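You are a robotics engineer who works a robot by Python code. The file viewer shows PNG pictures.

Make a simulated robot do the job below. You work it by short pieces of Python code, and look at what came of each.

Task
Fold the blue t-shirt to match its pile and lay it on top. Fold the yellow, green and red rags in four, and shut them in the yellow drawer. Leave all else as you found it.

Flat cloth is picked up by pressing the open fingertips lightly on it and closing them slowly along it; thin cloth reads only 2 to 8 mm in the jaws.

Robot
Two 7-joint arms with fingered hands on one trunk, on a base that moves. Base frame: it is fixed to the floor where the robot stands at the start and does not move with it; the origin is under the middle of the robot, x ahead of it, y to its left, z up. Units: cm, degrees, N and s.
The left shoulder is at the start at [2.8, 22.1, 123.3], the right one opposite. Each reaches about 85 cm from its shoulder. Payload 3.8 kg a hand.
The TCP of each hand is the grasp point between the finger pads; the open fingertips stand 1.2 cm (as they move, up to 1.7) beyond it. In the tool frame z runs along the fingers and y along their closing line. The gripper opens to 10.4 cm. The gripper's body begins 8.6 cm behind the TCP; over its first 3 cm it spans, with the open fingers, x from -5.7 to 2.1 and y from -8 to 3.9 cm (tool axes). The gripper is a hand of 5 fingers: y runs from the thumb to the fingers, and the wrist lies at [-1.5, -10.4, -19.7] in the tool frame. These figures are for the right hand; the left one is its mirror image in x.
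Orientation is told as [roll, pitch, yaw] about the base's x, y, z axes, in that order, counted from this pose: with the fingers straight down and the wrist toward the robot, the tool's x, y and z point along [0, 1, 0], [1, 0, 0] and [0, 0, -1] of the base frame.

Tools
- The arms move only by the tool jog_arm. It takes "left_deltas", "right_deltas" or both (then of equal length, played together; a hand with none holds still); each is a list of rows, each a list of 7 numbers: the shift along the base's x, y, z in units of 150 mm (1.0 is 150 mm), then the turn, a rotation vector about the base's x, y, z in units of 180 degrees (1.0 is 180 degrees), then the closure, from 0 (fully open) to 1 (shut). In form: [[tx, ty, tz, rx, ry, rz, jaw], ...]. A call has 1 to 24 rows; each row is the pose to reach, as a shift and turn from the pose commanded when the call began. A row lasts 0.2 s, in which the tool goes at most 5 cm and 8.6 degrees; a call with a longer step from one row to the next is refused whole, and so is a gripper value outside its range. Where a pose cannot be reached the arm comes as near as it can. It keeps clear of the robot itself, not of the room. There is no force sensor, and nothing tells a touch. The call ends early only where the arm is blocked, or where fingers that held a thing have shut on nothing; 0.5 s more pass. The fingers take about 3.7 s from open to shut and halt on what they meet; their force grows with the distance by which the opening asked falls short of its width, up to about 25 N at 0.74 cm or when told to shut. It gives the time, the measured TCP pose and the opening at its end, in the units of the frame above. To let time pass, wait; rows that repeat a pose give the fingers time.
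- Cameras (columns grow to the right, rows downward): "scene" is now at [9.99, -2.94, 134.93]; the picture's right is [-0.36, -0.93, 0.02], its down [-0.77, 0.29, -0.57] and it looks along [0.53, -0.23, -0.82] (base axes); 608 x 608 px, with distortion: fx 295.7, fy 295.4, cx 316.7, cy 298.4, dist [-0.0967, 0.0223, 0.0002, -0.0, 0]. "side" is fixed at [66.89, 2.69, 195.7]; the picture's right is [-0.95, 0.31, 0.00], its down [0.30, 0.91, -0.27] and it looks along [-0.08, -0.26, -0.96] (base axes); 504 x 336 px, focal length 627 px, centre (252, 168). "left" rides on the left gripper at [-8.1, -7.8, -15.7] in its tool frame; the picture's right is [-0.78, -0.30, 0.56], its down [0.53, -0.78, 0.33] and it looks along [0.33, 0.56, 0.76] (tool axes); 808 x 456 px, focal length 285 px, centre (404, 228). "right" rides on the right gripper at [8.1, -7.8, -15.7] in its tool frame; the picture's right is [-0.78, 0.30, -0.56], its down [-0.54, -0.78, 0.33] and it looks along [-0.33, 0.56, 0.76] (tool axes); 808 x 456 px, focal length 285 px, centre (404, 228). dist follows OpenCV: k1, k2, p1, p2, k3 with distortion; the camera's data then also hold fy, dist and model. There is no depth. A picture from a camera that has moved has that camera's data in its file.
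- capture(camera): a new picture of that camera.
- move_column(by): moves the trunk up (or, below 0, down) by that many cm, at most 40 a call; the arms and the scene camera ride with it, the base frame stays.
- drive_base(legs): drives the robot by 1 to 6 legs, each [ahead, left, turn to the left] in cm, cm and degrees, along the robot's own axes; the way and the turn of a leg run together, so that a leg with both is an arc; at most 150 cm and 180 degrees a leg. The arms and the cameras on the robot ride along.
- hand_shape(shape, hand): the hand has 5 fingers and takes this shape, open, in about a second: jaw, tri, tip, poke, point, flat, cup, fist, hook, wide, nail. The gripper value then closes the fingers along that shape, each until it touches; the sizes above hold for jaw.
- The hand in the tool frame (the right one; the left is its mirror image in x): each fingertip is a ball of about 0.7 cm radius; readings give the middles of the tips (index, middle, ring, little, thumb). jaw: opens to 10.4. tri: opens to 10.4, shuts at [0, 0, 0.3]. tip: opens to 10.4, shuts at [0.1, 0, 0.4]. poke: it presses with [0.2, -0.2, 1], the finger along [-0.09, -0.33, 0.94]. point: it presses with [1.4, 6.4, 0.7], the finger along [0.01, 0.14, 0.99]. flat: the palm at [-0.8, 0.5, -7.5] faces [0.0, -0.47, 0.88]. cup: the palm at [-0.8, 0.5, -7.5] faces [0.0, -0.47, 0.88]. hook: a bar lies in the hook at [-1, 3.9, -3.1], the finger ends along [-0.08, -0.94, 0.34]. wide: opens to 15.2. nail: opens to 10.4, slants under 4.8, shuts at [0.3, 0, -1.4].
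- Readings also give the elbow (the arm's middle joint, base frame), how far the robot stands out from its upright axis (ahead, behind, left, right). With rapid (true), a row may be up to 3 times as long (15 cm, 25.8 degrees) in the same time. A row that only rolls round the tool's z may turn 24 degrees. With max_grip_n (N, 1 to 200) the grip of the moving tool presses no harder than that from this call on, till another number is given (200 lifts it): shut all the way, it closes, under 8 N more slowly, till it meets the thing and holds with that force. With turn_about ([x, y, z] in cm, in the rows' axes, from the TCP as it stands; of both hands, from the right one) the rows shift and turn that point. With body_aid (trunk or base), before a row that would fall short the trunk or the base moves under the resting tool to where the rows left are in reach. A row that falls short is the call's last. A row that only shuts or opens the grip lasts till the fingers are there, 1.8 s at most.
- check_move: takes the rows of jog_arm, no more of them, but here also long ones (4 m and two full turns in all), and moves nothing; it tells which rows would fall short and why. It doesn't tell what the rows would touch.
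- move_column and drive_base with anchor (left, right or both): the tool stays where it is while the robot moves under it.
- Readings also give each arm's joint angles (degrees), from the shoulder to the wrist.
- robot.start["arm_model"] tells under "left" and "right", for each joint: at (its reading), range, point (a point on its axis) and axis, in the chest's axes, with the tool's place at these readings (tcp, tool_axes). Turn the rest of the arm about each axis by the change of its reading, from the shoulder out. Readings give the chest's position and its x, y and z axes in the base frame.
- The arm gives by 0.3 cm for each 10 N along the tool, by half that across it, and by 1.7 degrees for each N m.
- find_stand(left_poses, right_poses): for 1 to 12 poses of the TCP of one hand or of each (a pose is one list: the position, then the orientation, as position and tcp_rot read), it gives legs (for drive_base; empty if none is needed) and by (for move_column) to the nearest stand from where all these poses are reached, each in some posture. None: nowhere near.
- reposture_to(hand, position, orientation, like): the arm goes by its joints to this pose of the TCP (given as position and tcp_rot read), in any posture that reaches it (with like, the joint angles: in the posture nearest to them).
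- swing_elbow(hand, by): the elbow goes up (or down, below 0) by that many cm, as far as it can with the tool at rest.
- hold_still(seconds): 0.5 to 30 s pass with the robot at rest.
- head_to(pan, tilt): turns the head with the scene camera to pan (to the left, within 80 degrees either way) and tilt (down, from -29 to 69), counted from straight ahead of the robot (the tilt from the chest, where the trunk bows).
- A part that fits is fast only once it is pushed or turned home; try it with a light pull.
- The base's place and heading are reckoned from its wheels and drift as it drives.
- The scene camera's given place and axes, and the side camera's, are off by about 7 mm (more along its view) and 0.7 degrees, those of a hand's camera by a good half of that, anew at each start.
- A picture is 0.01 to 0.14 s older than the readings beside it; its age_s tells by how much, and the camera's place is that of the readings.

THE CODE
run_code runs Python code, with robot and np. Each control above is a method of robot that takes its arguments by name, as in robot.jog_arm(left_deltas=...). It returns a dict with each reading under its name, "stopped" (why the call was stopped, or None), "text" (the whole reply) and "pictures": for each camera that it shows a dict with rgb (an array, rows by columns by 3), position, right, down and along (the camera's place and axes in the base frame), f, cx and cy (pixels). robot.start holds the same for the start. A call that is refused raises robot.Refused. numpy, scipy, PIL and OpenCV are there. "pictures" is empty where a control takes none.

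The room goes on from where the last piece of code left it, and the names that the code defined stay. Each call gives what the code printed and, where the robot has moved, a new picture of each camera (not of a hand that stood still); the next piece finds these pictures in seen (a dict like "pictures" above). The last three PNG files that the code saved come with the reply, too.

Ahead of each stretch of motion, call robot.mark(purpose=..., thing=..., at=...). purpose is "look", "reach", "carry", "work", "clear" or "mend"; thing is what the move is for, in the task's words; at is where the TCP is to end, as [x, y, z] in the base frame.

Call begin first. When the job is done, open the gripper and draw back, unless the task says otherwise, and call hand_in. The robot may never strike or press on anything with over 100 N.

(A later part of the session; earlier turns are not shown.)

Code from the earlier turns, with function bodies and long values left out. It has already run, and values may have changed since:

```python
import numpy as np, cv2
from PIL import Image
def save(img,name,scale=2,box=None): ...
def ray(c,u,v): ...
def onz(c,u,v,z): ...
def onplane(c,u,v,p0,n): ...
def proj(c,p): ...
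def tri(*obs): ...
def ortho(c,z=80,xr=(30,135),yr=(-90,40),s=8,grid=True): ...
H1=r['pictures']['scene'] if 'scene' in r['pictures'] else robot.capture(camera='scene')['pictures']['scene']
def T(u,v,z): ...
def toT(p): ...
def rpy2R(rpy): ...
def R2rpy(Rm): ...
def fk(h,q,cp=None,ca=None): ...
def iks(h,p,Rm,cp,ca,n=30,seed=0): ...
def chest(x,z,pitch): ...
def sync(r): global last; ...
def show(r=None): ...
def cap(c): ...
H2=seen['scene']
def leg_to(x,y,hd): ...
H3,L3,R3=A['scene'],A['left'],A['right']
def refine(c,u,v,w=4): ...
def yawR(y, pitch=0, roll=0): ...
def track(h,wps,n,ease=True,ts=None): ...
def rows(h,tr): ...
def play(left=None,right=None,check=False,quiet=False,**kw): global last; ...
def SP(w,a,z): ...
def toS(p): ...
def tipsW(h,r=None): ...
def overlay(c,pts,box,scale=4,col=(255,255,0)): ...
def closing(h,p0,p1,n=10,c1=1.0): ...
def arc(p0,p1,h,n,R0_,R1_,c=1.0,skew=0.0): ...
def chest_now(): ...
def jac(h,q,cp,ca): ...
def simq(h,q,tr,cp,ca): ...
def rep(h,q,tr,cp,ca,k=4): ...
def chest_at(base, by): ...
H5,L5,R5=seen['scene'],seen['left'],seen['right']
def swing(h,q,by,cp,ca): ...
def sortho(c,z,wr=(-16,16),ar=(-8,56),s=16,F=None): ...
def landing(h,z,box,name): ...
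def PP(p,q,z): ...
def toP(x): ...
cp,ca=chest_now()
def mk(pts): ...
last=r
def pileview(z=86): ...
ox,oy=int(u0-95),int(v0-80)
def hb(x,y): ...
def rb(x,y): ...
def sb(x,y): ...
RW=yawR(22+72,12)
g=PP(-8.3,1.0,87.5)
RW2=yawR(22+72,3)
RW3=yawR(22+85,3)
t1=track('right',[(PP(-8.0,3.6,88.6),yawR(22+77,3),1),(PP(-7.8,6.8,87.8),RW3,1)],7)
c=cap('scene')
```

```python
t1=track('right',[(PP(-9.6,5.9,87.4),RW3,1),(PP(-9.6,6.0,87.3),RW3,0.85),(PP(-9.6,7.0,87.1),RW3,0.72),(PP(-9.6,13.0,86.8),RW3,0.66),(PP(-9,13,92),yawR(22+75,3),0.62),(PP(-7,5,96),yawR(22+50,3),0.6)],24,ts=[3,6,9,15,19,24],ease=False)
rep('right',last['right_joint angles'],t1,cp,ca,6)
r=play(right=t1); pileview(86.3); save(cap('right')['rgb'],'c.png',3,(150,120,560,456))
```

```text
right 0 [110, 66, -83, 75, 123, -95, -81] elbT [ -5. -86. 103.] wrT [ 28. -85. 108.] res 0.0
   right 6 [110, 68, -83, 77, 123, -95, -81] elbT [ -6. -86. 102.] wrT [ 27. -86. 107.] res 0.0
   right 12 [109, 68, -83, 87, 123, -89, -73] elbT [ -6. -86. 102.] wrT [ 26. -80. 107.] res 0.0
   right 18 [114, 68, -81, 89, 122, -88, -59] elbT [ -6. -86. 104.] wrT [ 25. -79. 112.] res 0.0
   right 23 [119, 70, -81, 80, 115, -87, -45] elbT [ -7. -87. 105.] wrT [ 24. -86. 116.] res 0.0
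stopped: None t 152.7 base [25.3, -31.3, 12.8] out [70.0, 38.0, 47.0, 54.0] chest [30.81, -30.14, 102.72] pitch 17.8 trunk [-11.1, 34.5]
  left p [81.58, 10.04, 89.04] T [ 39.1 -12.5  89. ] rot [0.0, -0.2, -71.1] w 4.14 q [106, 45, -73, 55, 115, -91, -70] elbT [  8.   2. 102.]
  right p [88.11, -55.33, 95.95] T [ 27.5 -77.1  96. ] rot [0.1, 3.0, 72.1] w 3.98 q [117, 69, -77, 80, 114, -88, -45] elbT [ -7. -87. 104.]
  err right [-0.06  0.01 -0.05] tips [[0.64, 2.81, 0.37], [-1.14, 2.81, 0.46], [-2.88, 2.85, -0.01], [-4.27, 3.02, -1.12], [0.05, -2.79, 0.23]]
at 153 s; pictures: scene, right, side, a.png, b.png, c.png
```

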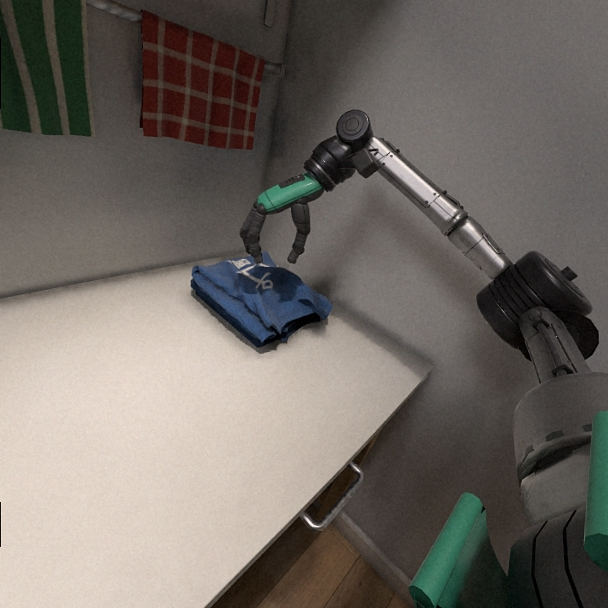

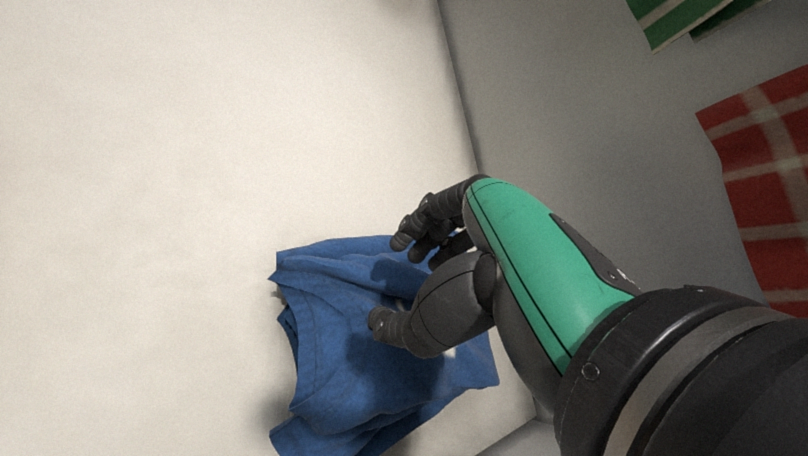

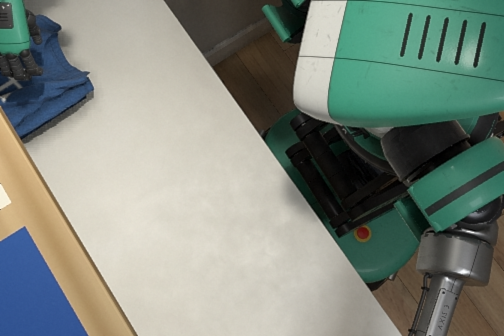

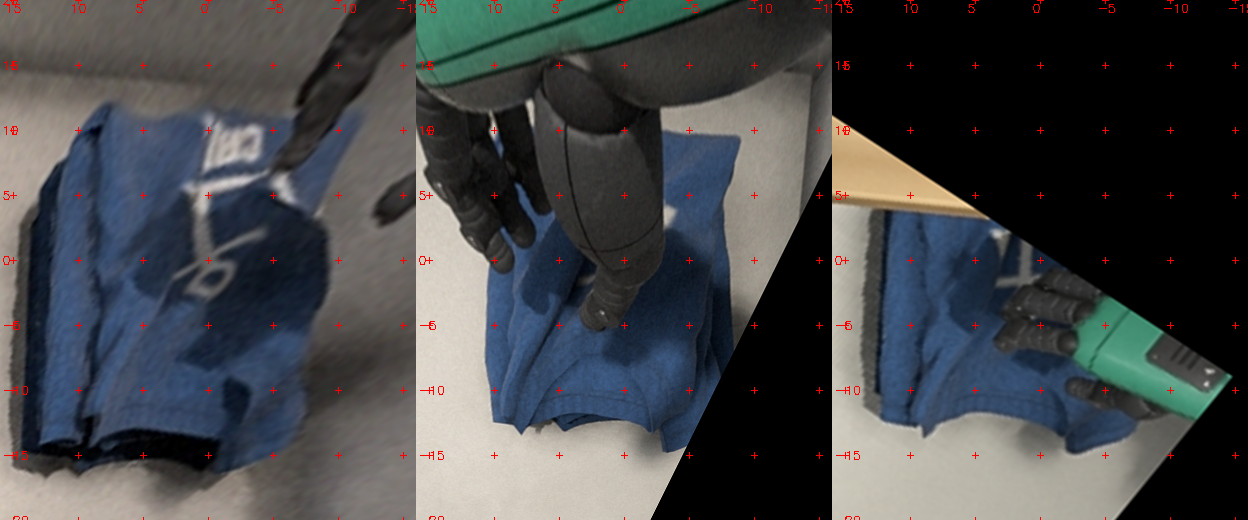

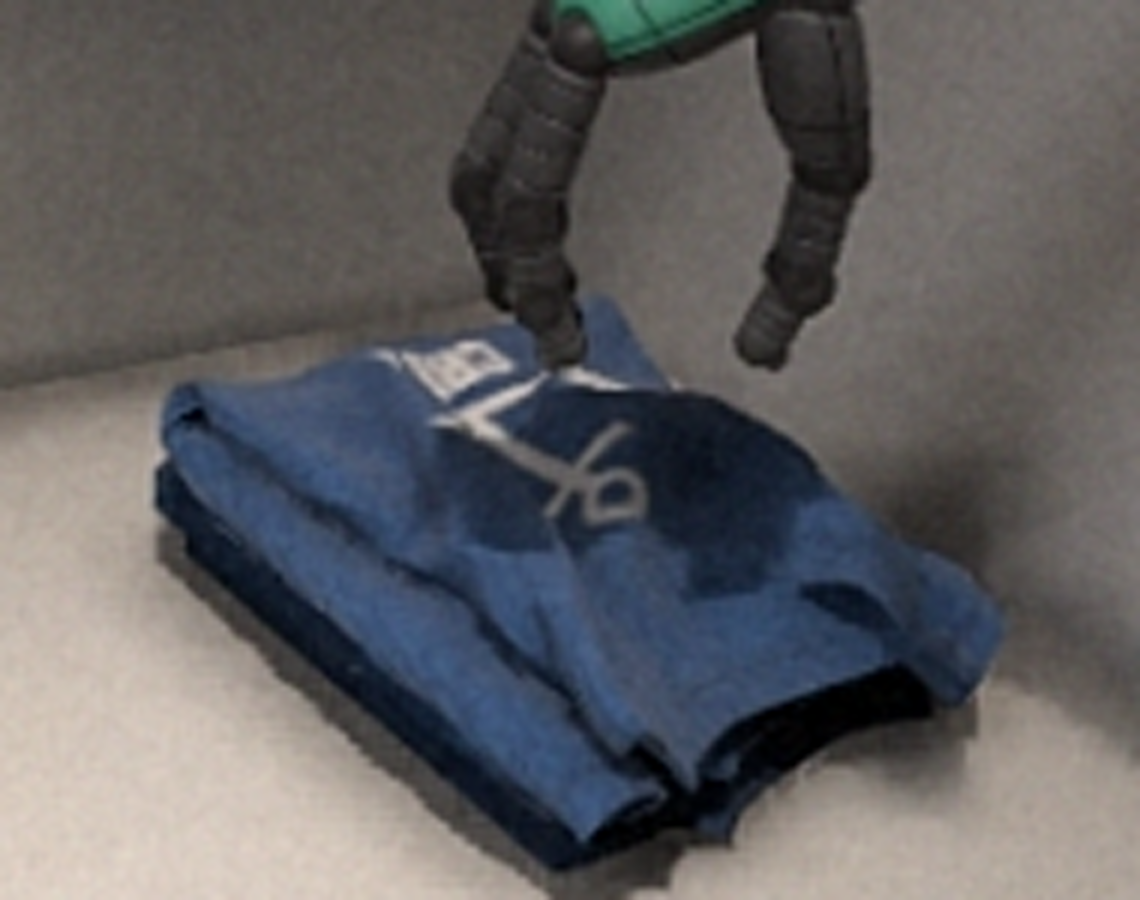

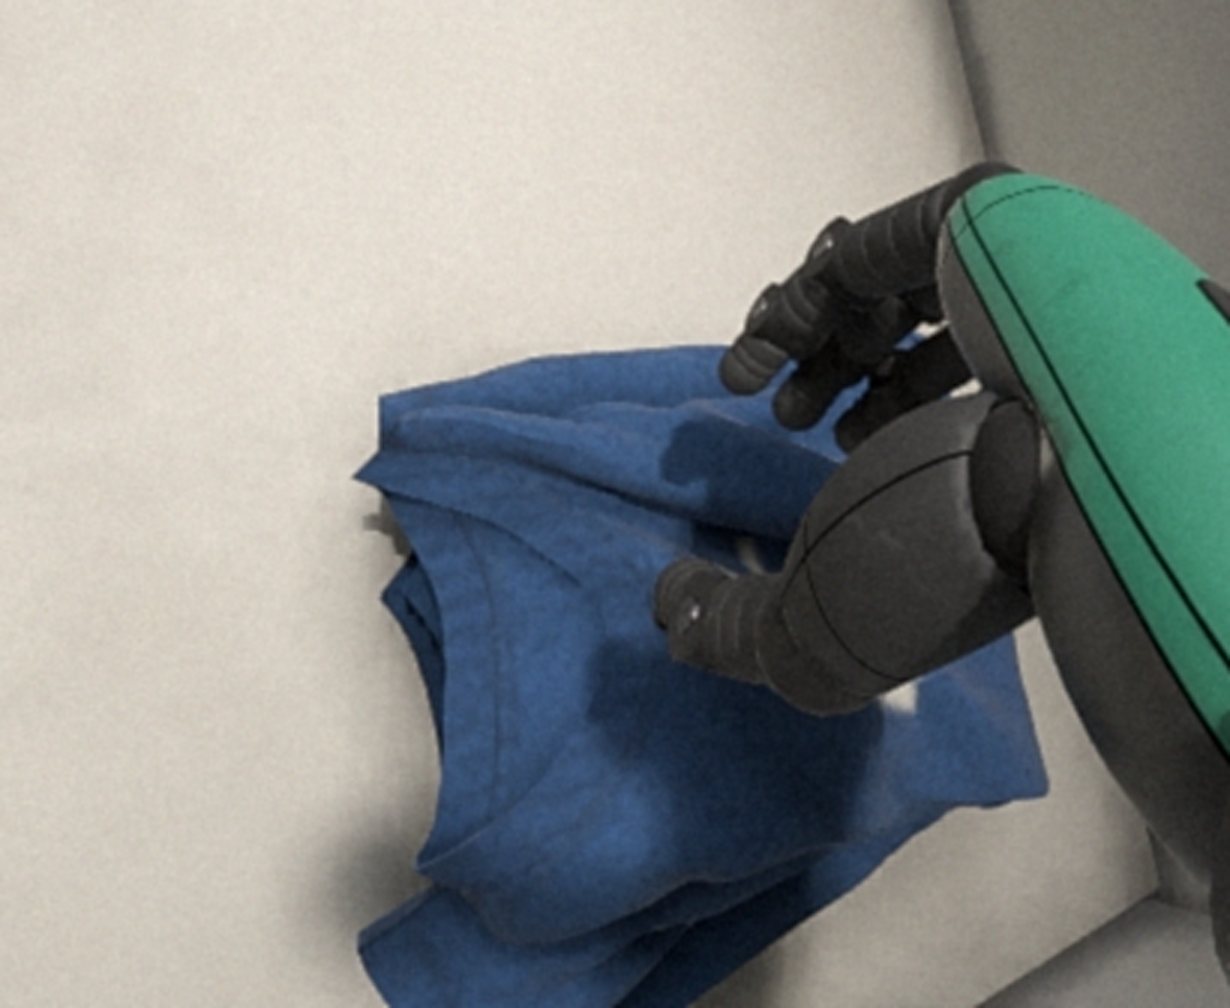

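```python
robot.mark(purpose='mend',thing='folded blue t-shirt: draw its right side flat',at=list(PP(-7,-5,95.5)))
t1=track('right',[(PP(-7,-4.5,95.5),yawR(22,0),0.6)],8)
r=play(right=t1); R8=cap('right'); H8=cap('scene'); S8=cap('side')
save(R8['rgb'],'a.png',3.5,(120,80,480,420))
save(S8['rgb'],'b.png',8,(0,0,110,150))
Image.fromarray(np.hstack([sortho(c,87,wr=(-20,20),ar=(-16,16),s=13,F=PP) for c in (H8,R8,S8)])).save('c.png')
```

```text
stopped: None t 154.9 base [25.3, -31.3, 12.8] out [70.0, 38.0, 47.0, 56.0] chest [30.81, -30.14, 102.72] pitch 17.8 trunk [-11.1, 34.5]
  left p [81.58, 10.04, 89.04] T [ 39.1 -12.5  89. ] rot [0.0, -0.2, -71.1] w 4.14 q [106, 45, -73, 55, 115, -91, -70] elbT [  8.   2. 102.]
  right p [91.55, -64.23, 95.41] T [ 28.4 -86.6  95.4] rot [0.0, 0.1, 22.2] w 3.98 q [116, 81, -77, 87, 92, -74, -3] elbT [-12. -88. 103.]
  err right [-0.03 -0.02 -0.09] tips [[0.64, 2.81, 0.37], [-1.14, 2.81, 0.46], [-2.88, 2.85, -0.01], [-4.27, 3.02, -1.12], [0.05, -2.79, 0.23]]
at 155 s; pictures: scene, right, side, a.png, b.png, c.png
```

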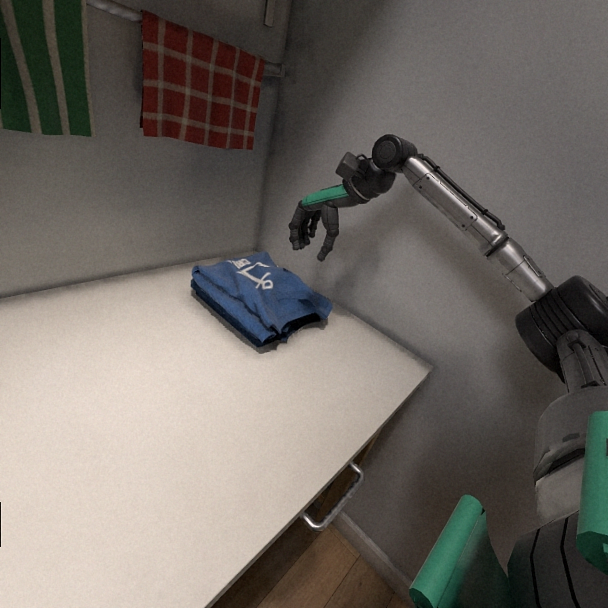

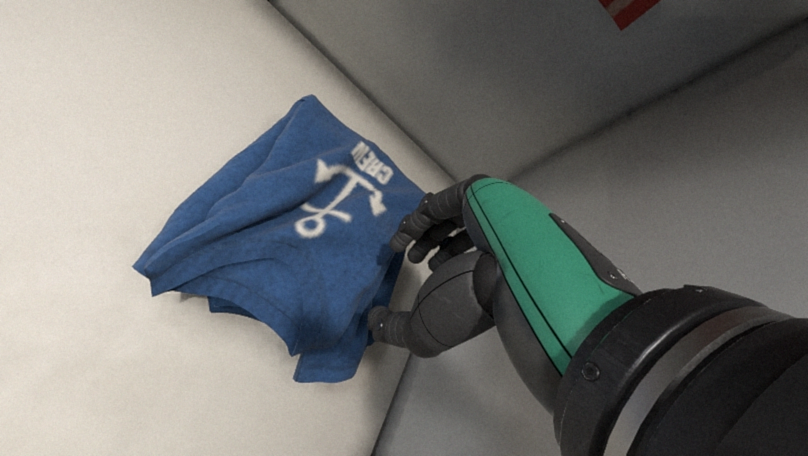

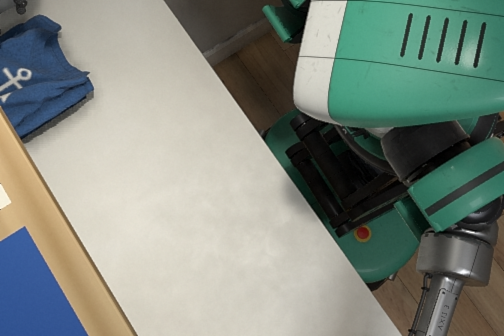

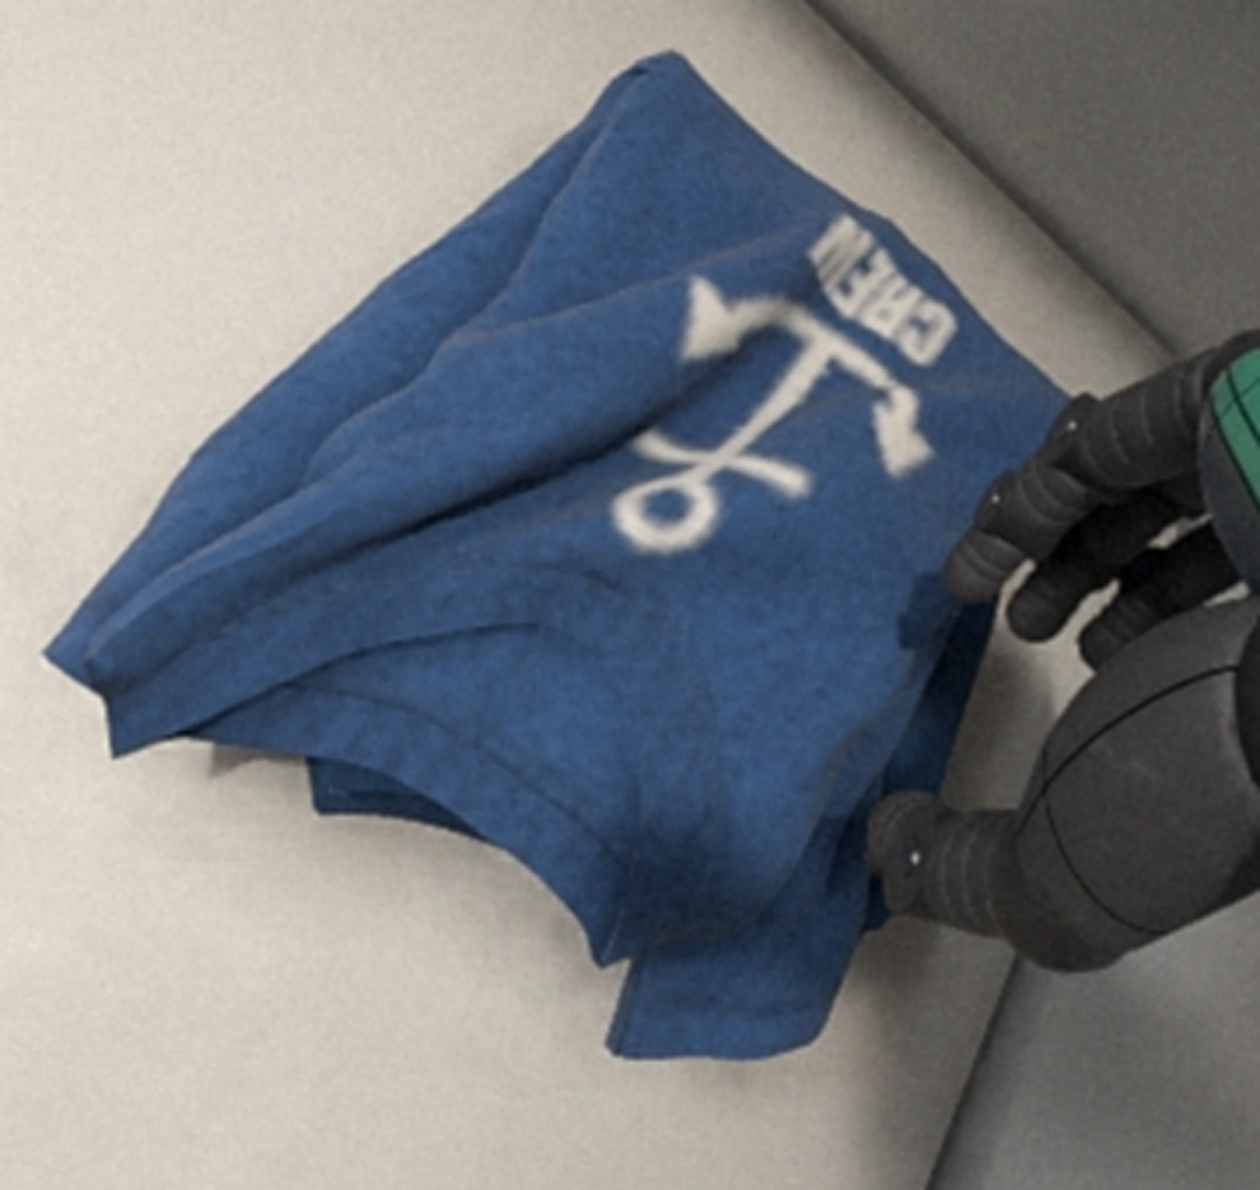

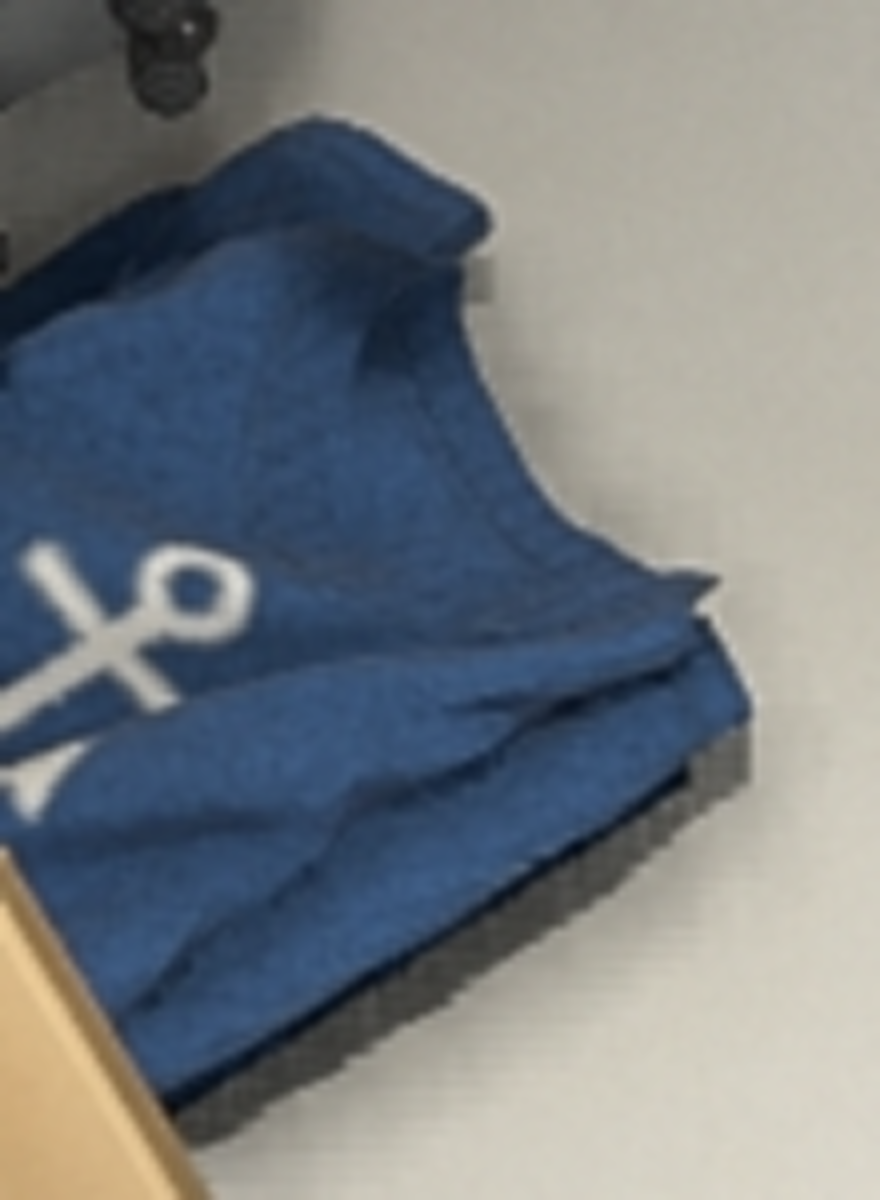

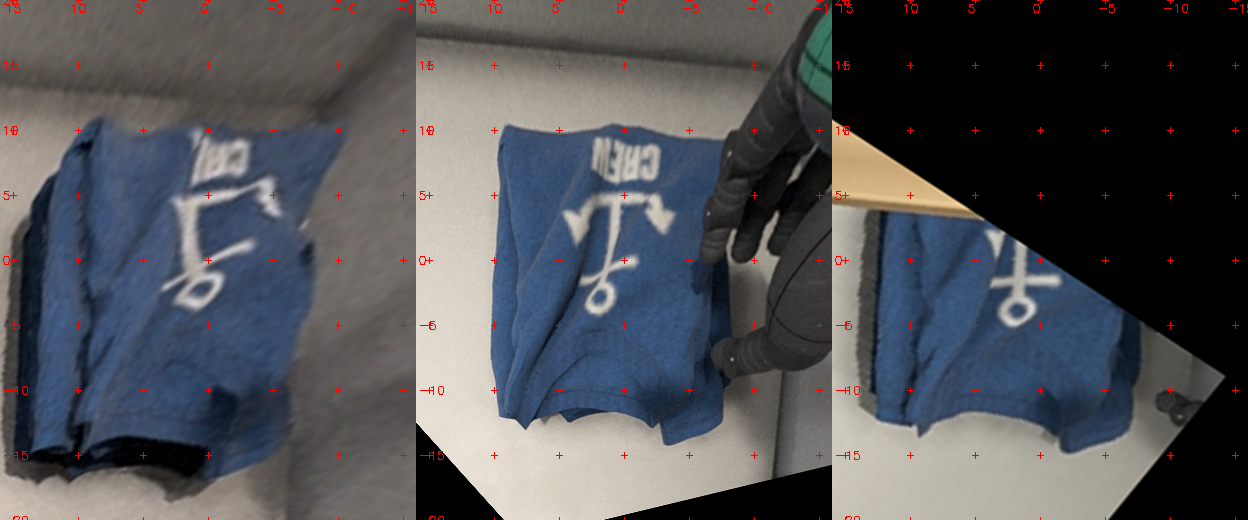

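```python
RE=yawR(22-72,4)
g=PP(-5.2,-5.0,87.0)
t1=track('right',[(PP(-6,-4.8,94),yawR(22-48,3),0.63),(PP(-5.2,-5.0,91.5),RE,0.63),(g,RE,0.63)],17,ts=[7,12,17])
rep('right',last['right_joint angles'],t1,cp,ca,4); play(right=t1,check=True)
r=play(right=t1)
save(cap('right')['rgb'],'a.png',3,(200,120,560,456)); c=cap('scene'); save(c['rgb'],'b.png',6,(ox,oy,ox+190,oy+150))
print([toP(p).round(1) for p in tipsW('right')])
```

```text
right 0 [116, 81, -77, 89, 89, -74, 3] elbT [-12. -88. 103.] wrT [ 18. -89. 115.] res 0.0
   right 4 [117, 78, -79, 93, 74, -80, 34] elbT [-11. -88. 104.] wrT [ 19. -84. 115.] res 0.0
   right 8 [117, 71, -82, 91, 62, -93, 64] elbT [ -8. -87. 104.] wrT [ 23. -81. 113.] res 0.0
   right 12 [114, 68, -84, 89, 59, -97, 78] elbT [ -6. -86. 103.] wrT [ 25. -79. 111.] res 0.0
   right 16 [111, 69, -85, 90, 58, -94, 80] elbT [ -7. -87. 103.] wrT [ 25. -79. 107.] res 0.0
every row is in reach
right fingertips at the last pose, as now bent (base frame): [[95.6, -65.8, 86.4], [94.3, -66.9, 86.4], [93.0, -68.0, 86.8], [92.1, -69.2, 88.0], [91.6, -61.9, 86.9]]
stopped: None t 158.8 base [25.3, -31.3, 12.8] out [70.0, 38.0, 47.0, 54.0] chest [30.81, -30.14, 102.7] pitch 17.8 trunk [-11.1, 34.5]
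  left p [81.57, 10.03, 89.05] T [ 39.  -12.5  89. ] rot [0.1, -0.2, -71.1] w 4.14 q [106, 45, -73, 55, 115, -91, -70] elbT [  8.   2. 102.]
  right p [93.42, -64.09, 86.96] T [ 30.3 -87.   87. ] rot [0.0, 4.0, -49.9] w 3.86 q [114, 69, -88, 90, 59, -93, 80] elbT [ -7. -87. 103.]
  err right [-0.02 -0.06 -0.04] tips [[0.64, 2.7, 0.42], [-1.15, 2.72, 0.48], [-2.77, 2.71, -0.02], [-4.24, 2.93, -1.22], [0.05, -2.79, 0.23]]
[array([-3.8, -7.4, 86.4]), array([-5.4, -8. , 86.3]), array([-7. , -8.5, 86.8]), array([-8.3, -9.3, 88. ]), array([-6.1, -2.4, 86.9])]
at 160 s; pictures: scene, right, side, a.png, b.png
```

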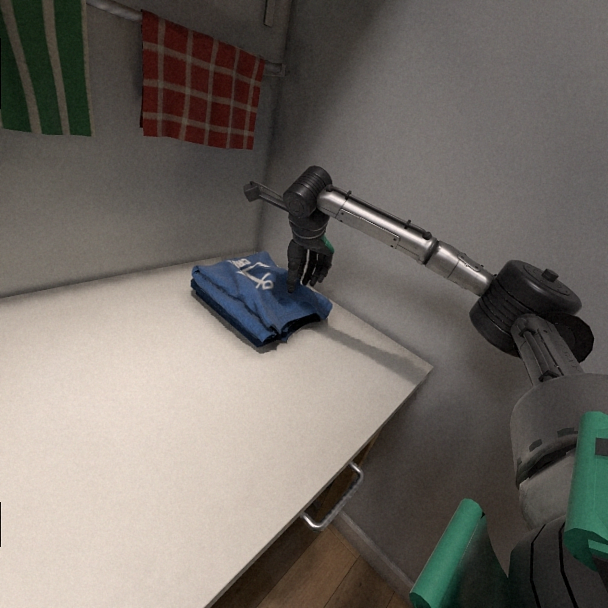

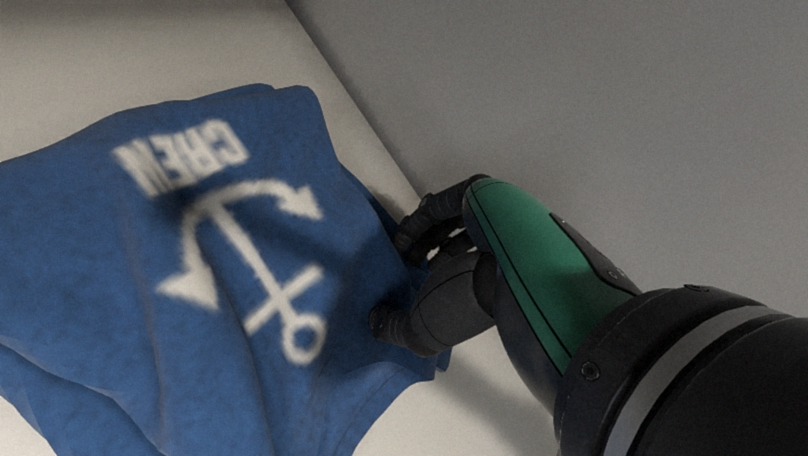

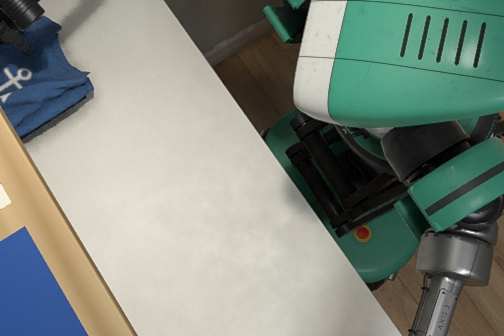

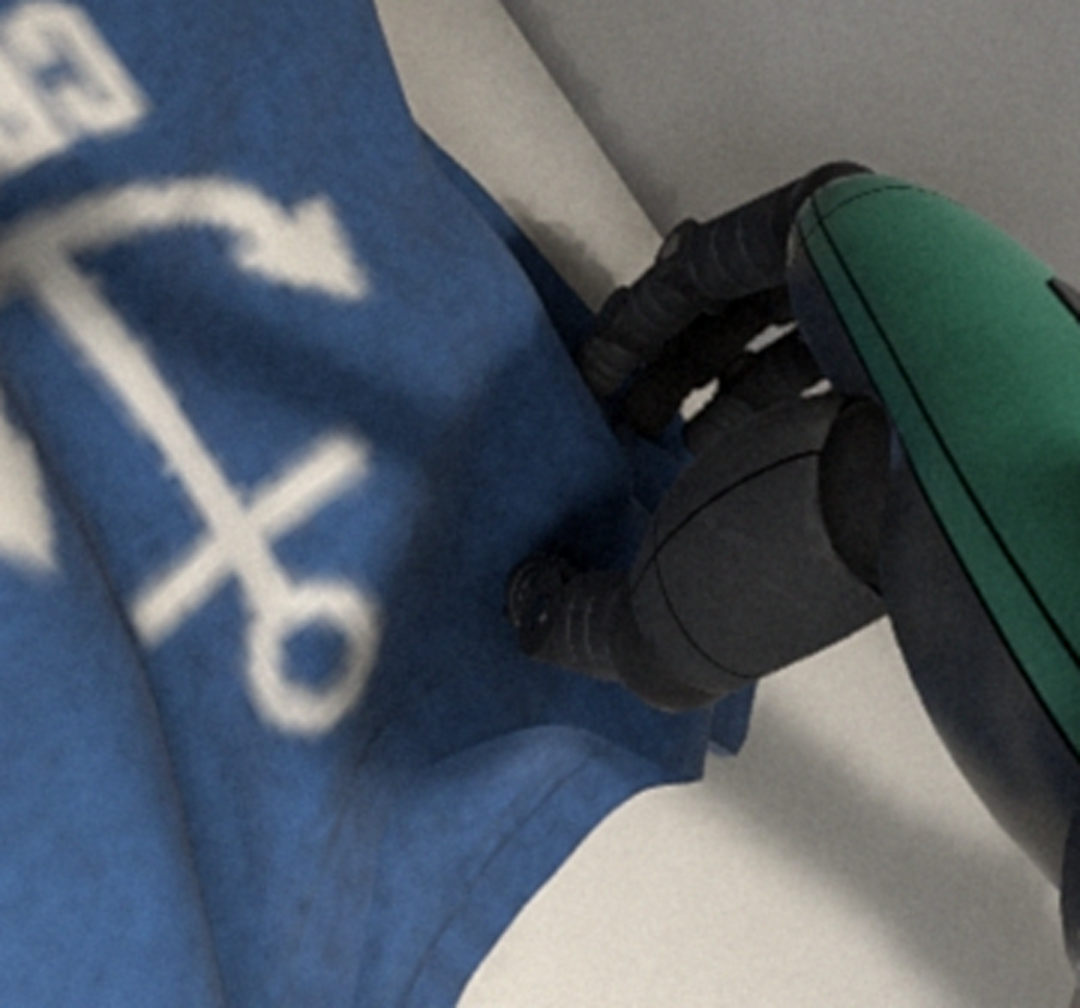

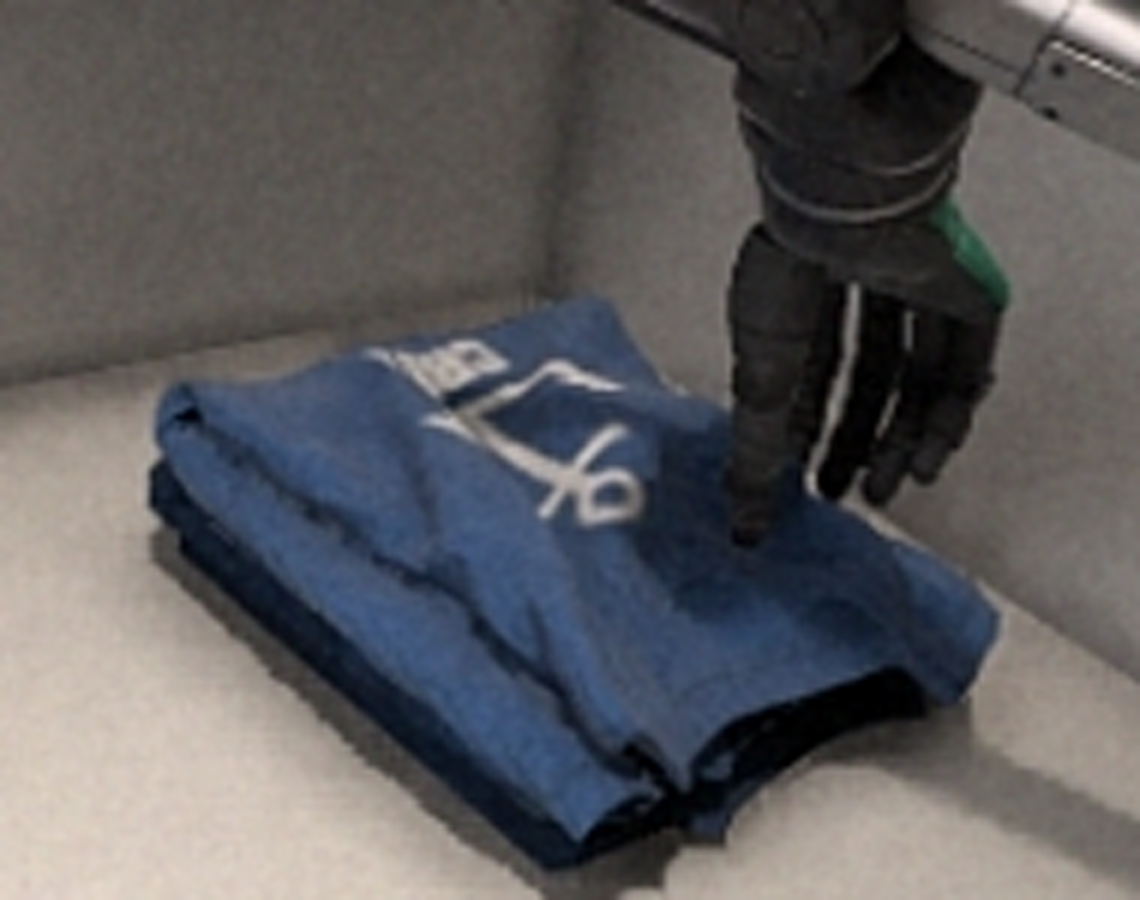

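```python
RE2=yawR(22-72,0)
t1=track('right',[(PP(-5.4,-5.6,86.5),RE2,0.66),(PP(-5.6,-8.3,86.4),RE2,0.7),(PP(-5.6,-8.0,91),RE2,0.7),(PP(-8,-3,96),yawR(22-40,0),0.66)],17,ts=[2,8,12,17],ease=False)
rep('right',last['right_joint angles'],t1,cp,ca,4)
r=play(right=t1); pileview(86.5); save(cap('right')['rgb'],'c.png',2.5,(0,60,480,456))
```

```text
right 0 [113, 70, -89, 92, 57, -92, 82] elbT [ -7. -87. 103.] wrT [ 25. -79. 107.] res 0.0
   right 4 [113, 71, -89, 91, 55, -90, 81] elbT [ -8. -87. 103.] wrT [ 24. -80. 106.] res 0.0
   right 8 [114, 71, -89, 90, 55, -90, 79] elbT [ -8. -87. 103.] wrT [ 25. -81. 107.] res 0.0
   right 12 [118, 72, -86, 90, 58, -92, 70] elbT [ -8. -87. 104.] wrT [ 23. -81. 112.] res 0.0
   right 16 [122, 80, -82, 101, 68, -87, 49] elbT [-12. -88. 104.] wrT [ 18. -81. 116.] res 0.0
stopped: None t 166.0 base [25.3, -31.3, 12.8] out [70.0, 38.0, 47.0, 57.0] chest [30.8, -30.15, 102.73] pitch 17.8 trunk [-11.1, 34.5]
  left p [81.57, 10.03, 89.04] T [ 39.  -12.5  89. ] rot [0.0, -0.2, -71.1] w 4.14 q [106, 45, -73, 55, 115, -91, -70] elbT [  8.   2. 102.]
  right p [90.04, -63.17, 95.97] T [ 27.3 -85.2  96. ] rot [0.1, 0.1, -18.1] w 3.52 q [120, 80, -81, 101, 68, -87, 49] elbT [-12. -88. 104.]
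  err right [-0.07 -0.   -0.03] tips [[0.63, 2.43, 0.42], [-1.12, 2.49, 0.42], [-2.83, 2.54, -0.02], [-4.19, 2.7, -1.21], [0.03, -2.52, 0.24]]
at 166 s; pictures: scene, right, side, a.png, b.png, c.png
```

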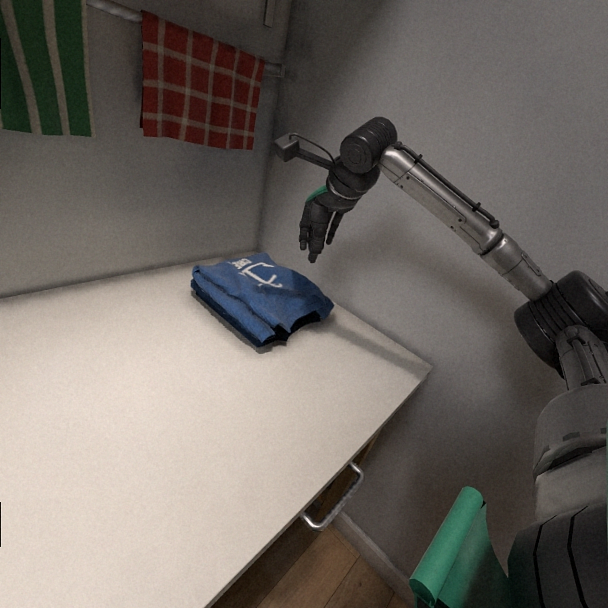

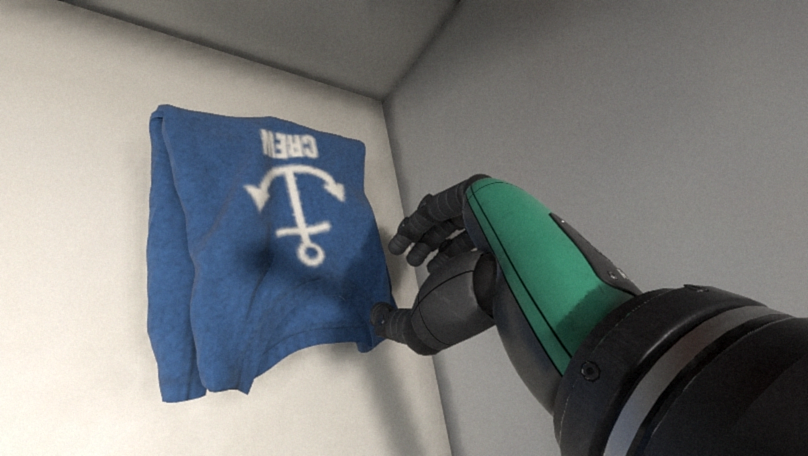

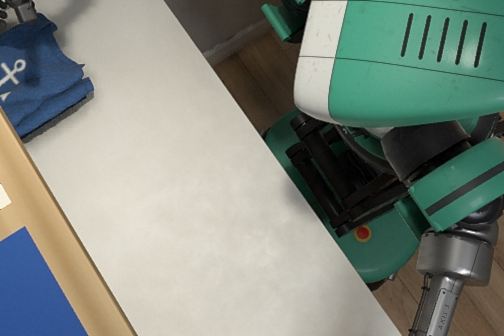

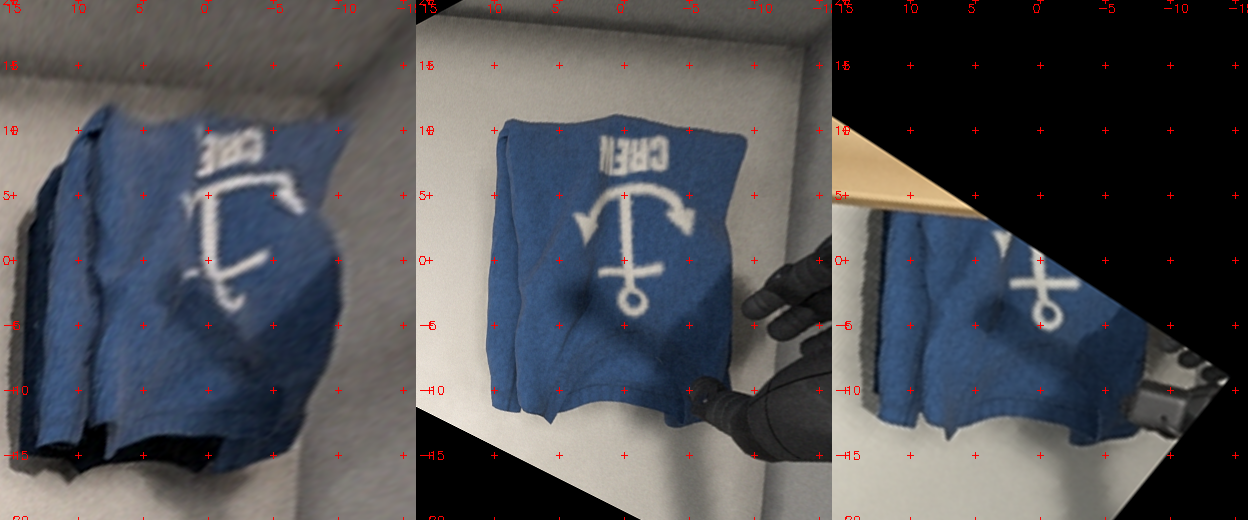

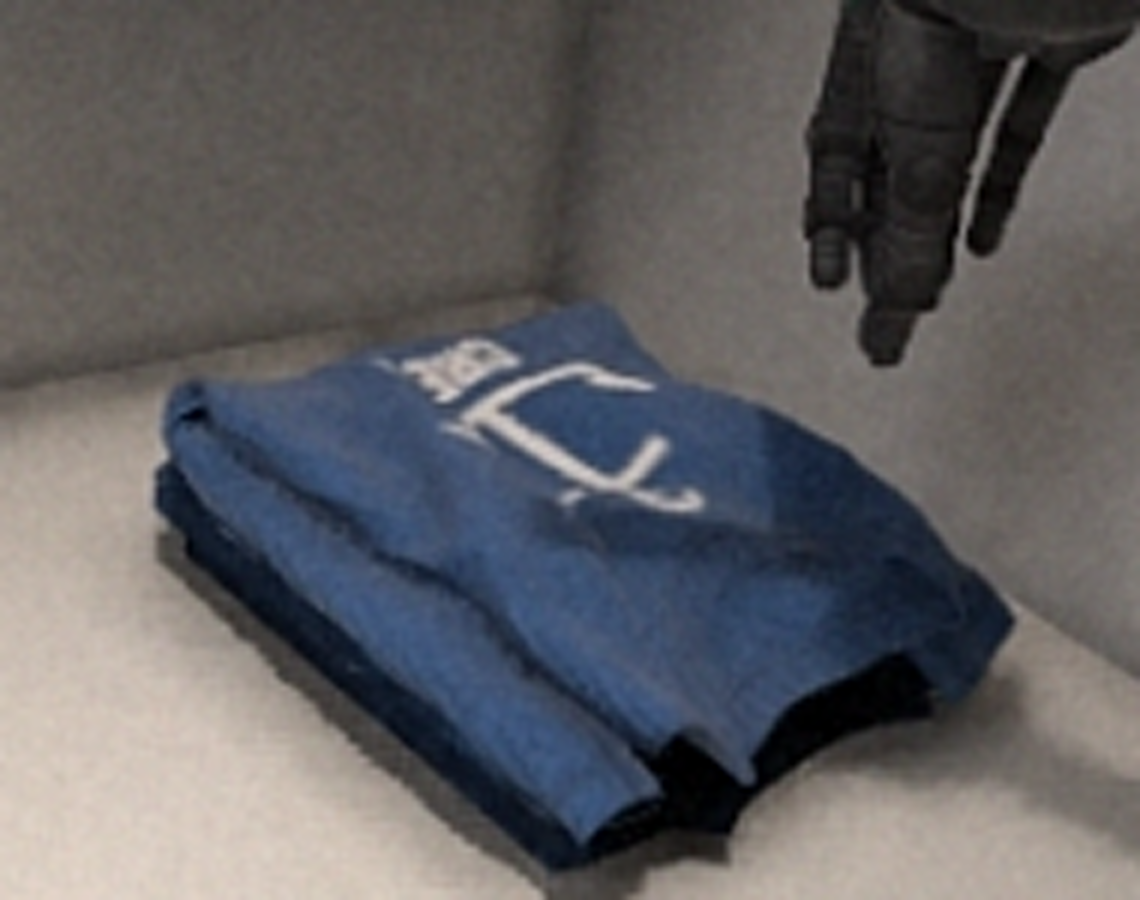

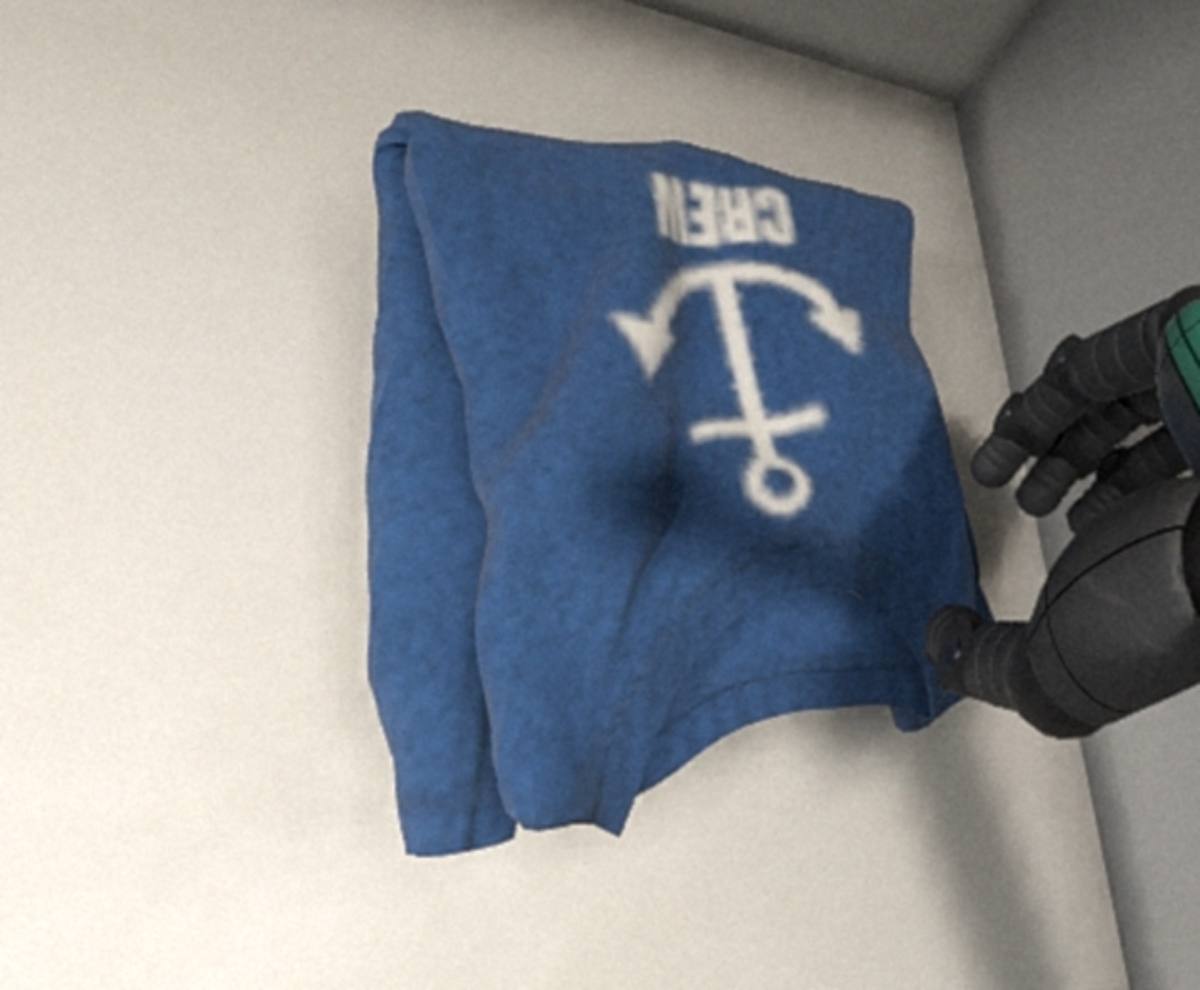

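```python
def boost(im,g=2.0): return np.clip(255*(im/255.)**0.7*g*0.75,0,255).astype(np.uint8)
def crop(c,p,hw,hh,s):
    u,v=proj(c,p); b=(max(int(u-hw),0),max(int(v-hh),0)); im=c['rgb'][b[1]:b[1]+2*hh,b[0]:b[0]+2*hw]
    o=np.zeros((2*hh,2*hw,3),np.uint8); o[:im.shape[0],:im.shape[1]]=im
    o=cv2.resize(boost(o),None,fx=s,fy=s,interpolation=cv2.INTER_CUBIC); cv2.putText(o,str(b),(3,14),0,0.5,(255,255,0),1); return o
rowsI=[]
for p in (T(53,-66,112),T(53,-28,112),T(53,-36,112)):
    rowsI.append(np.hstack([crop(c,p,16,24,8) for c in (H1,H2,H3,H5,H8)]))
Image.fromarray(np.vstack(rowsI)).save('a.png')
rowsI=[]
for p in (T(54,-63,126.5),T(54,-32.5,126.5)):
    rowsI.append(np.hstack([crop(c,p,26,20,6) for c in (H1,H3,H5,H8)]))
Image.fromarray(np.vstack(rowsI)).save('b.png')
Image.fromarray(boost(cap('left')['rgb'])).save('c.png')
```

```text
at 166 s; pictures: a.png, b.png, c.png
```

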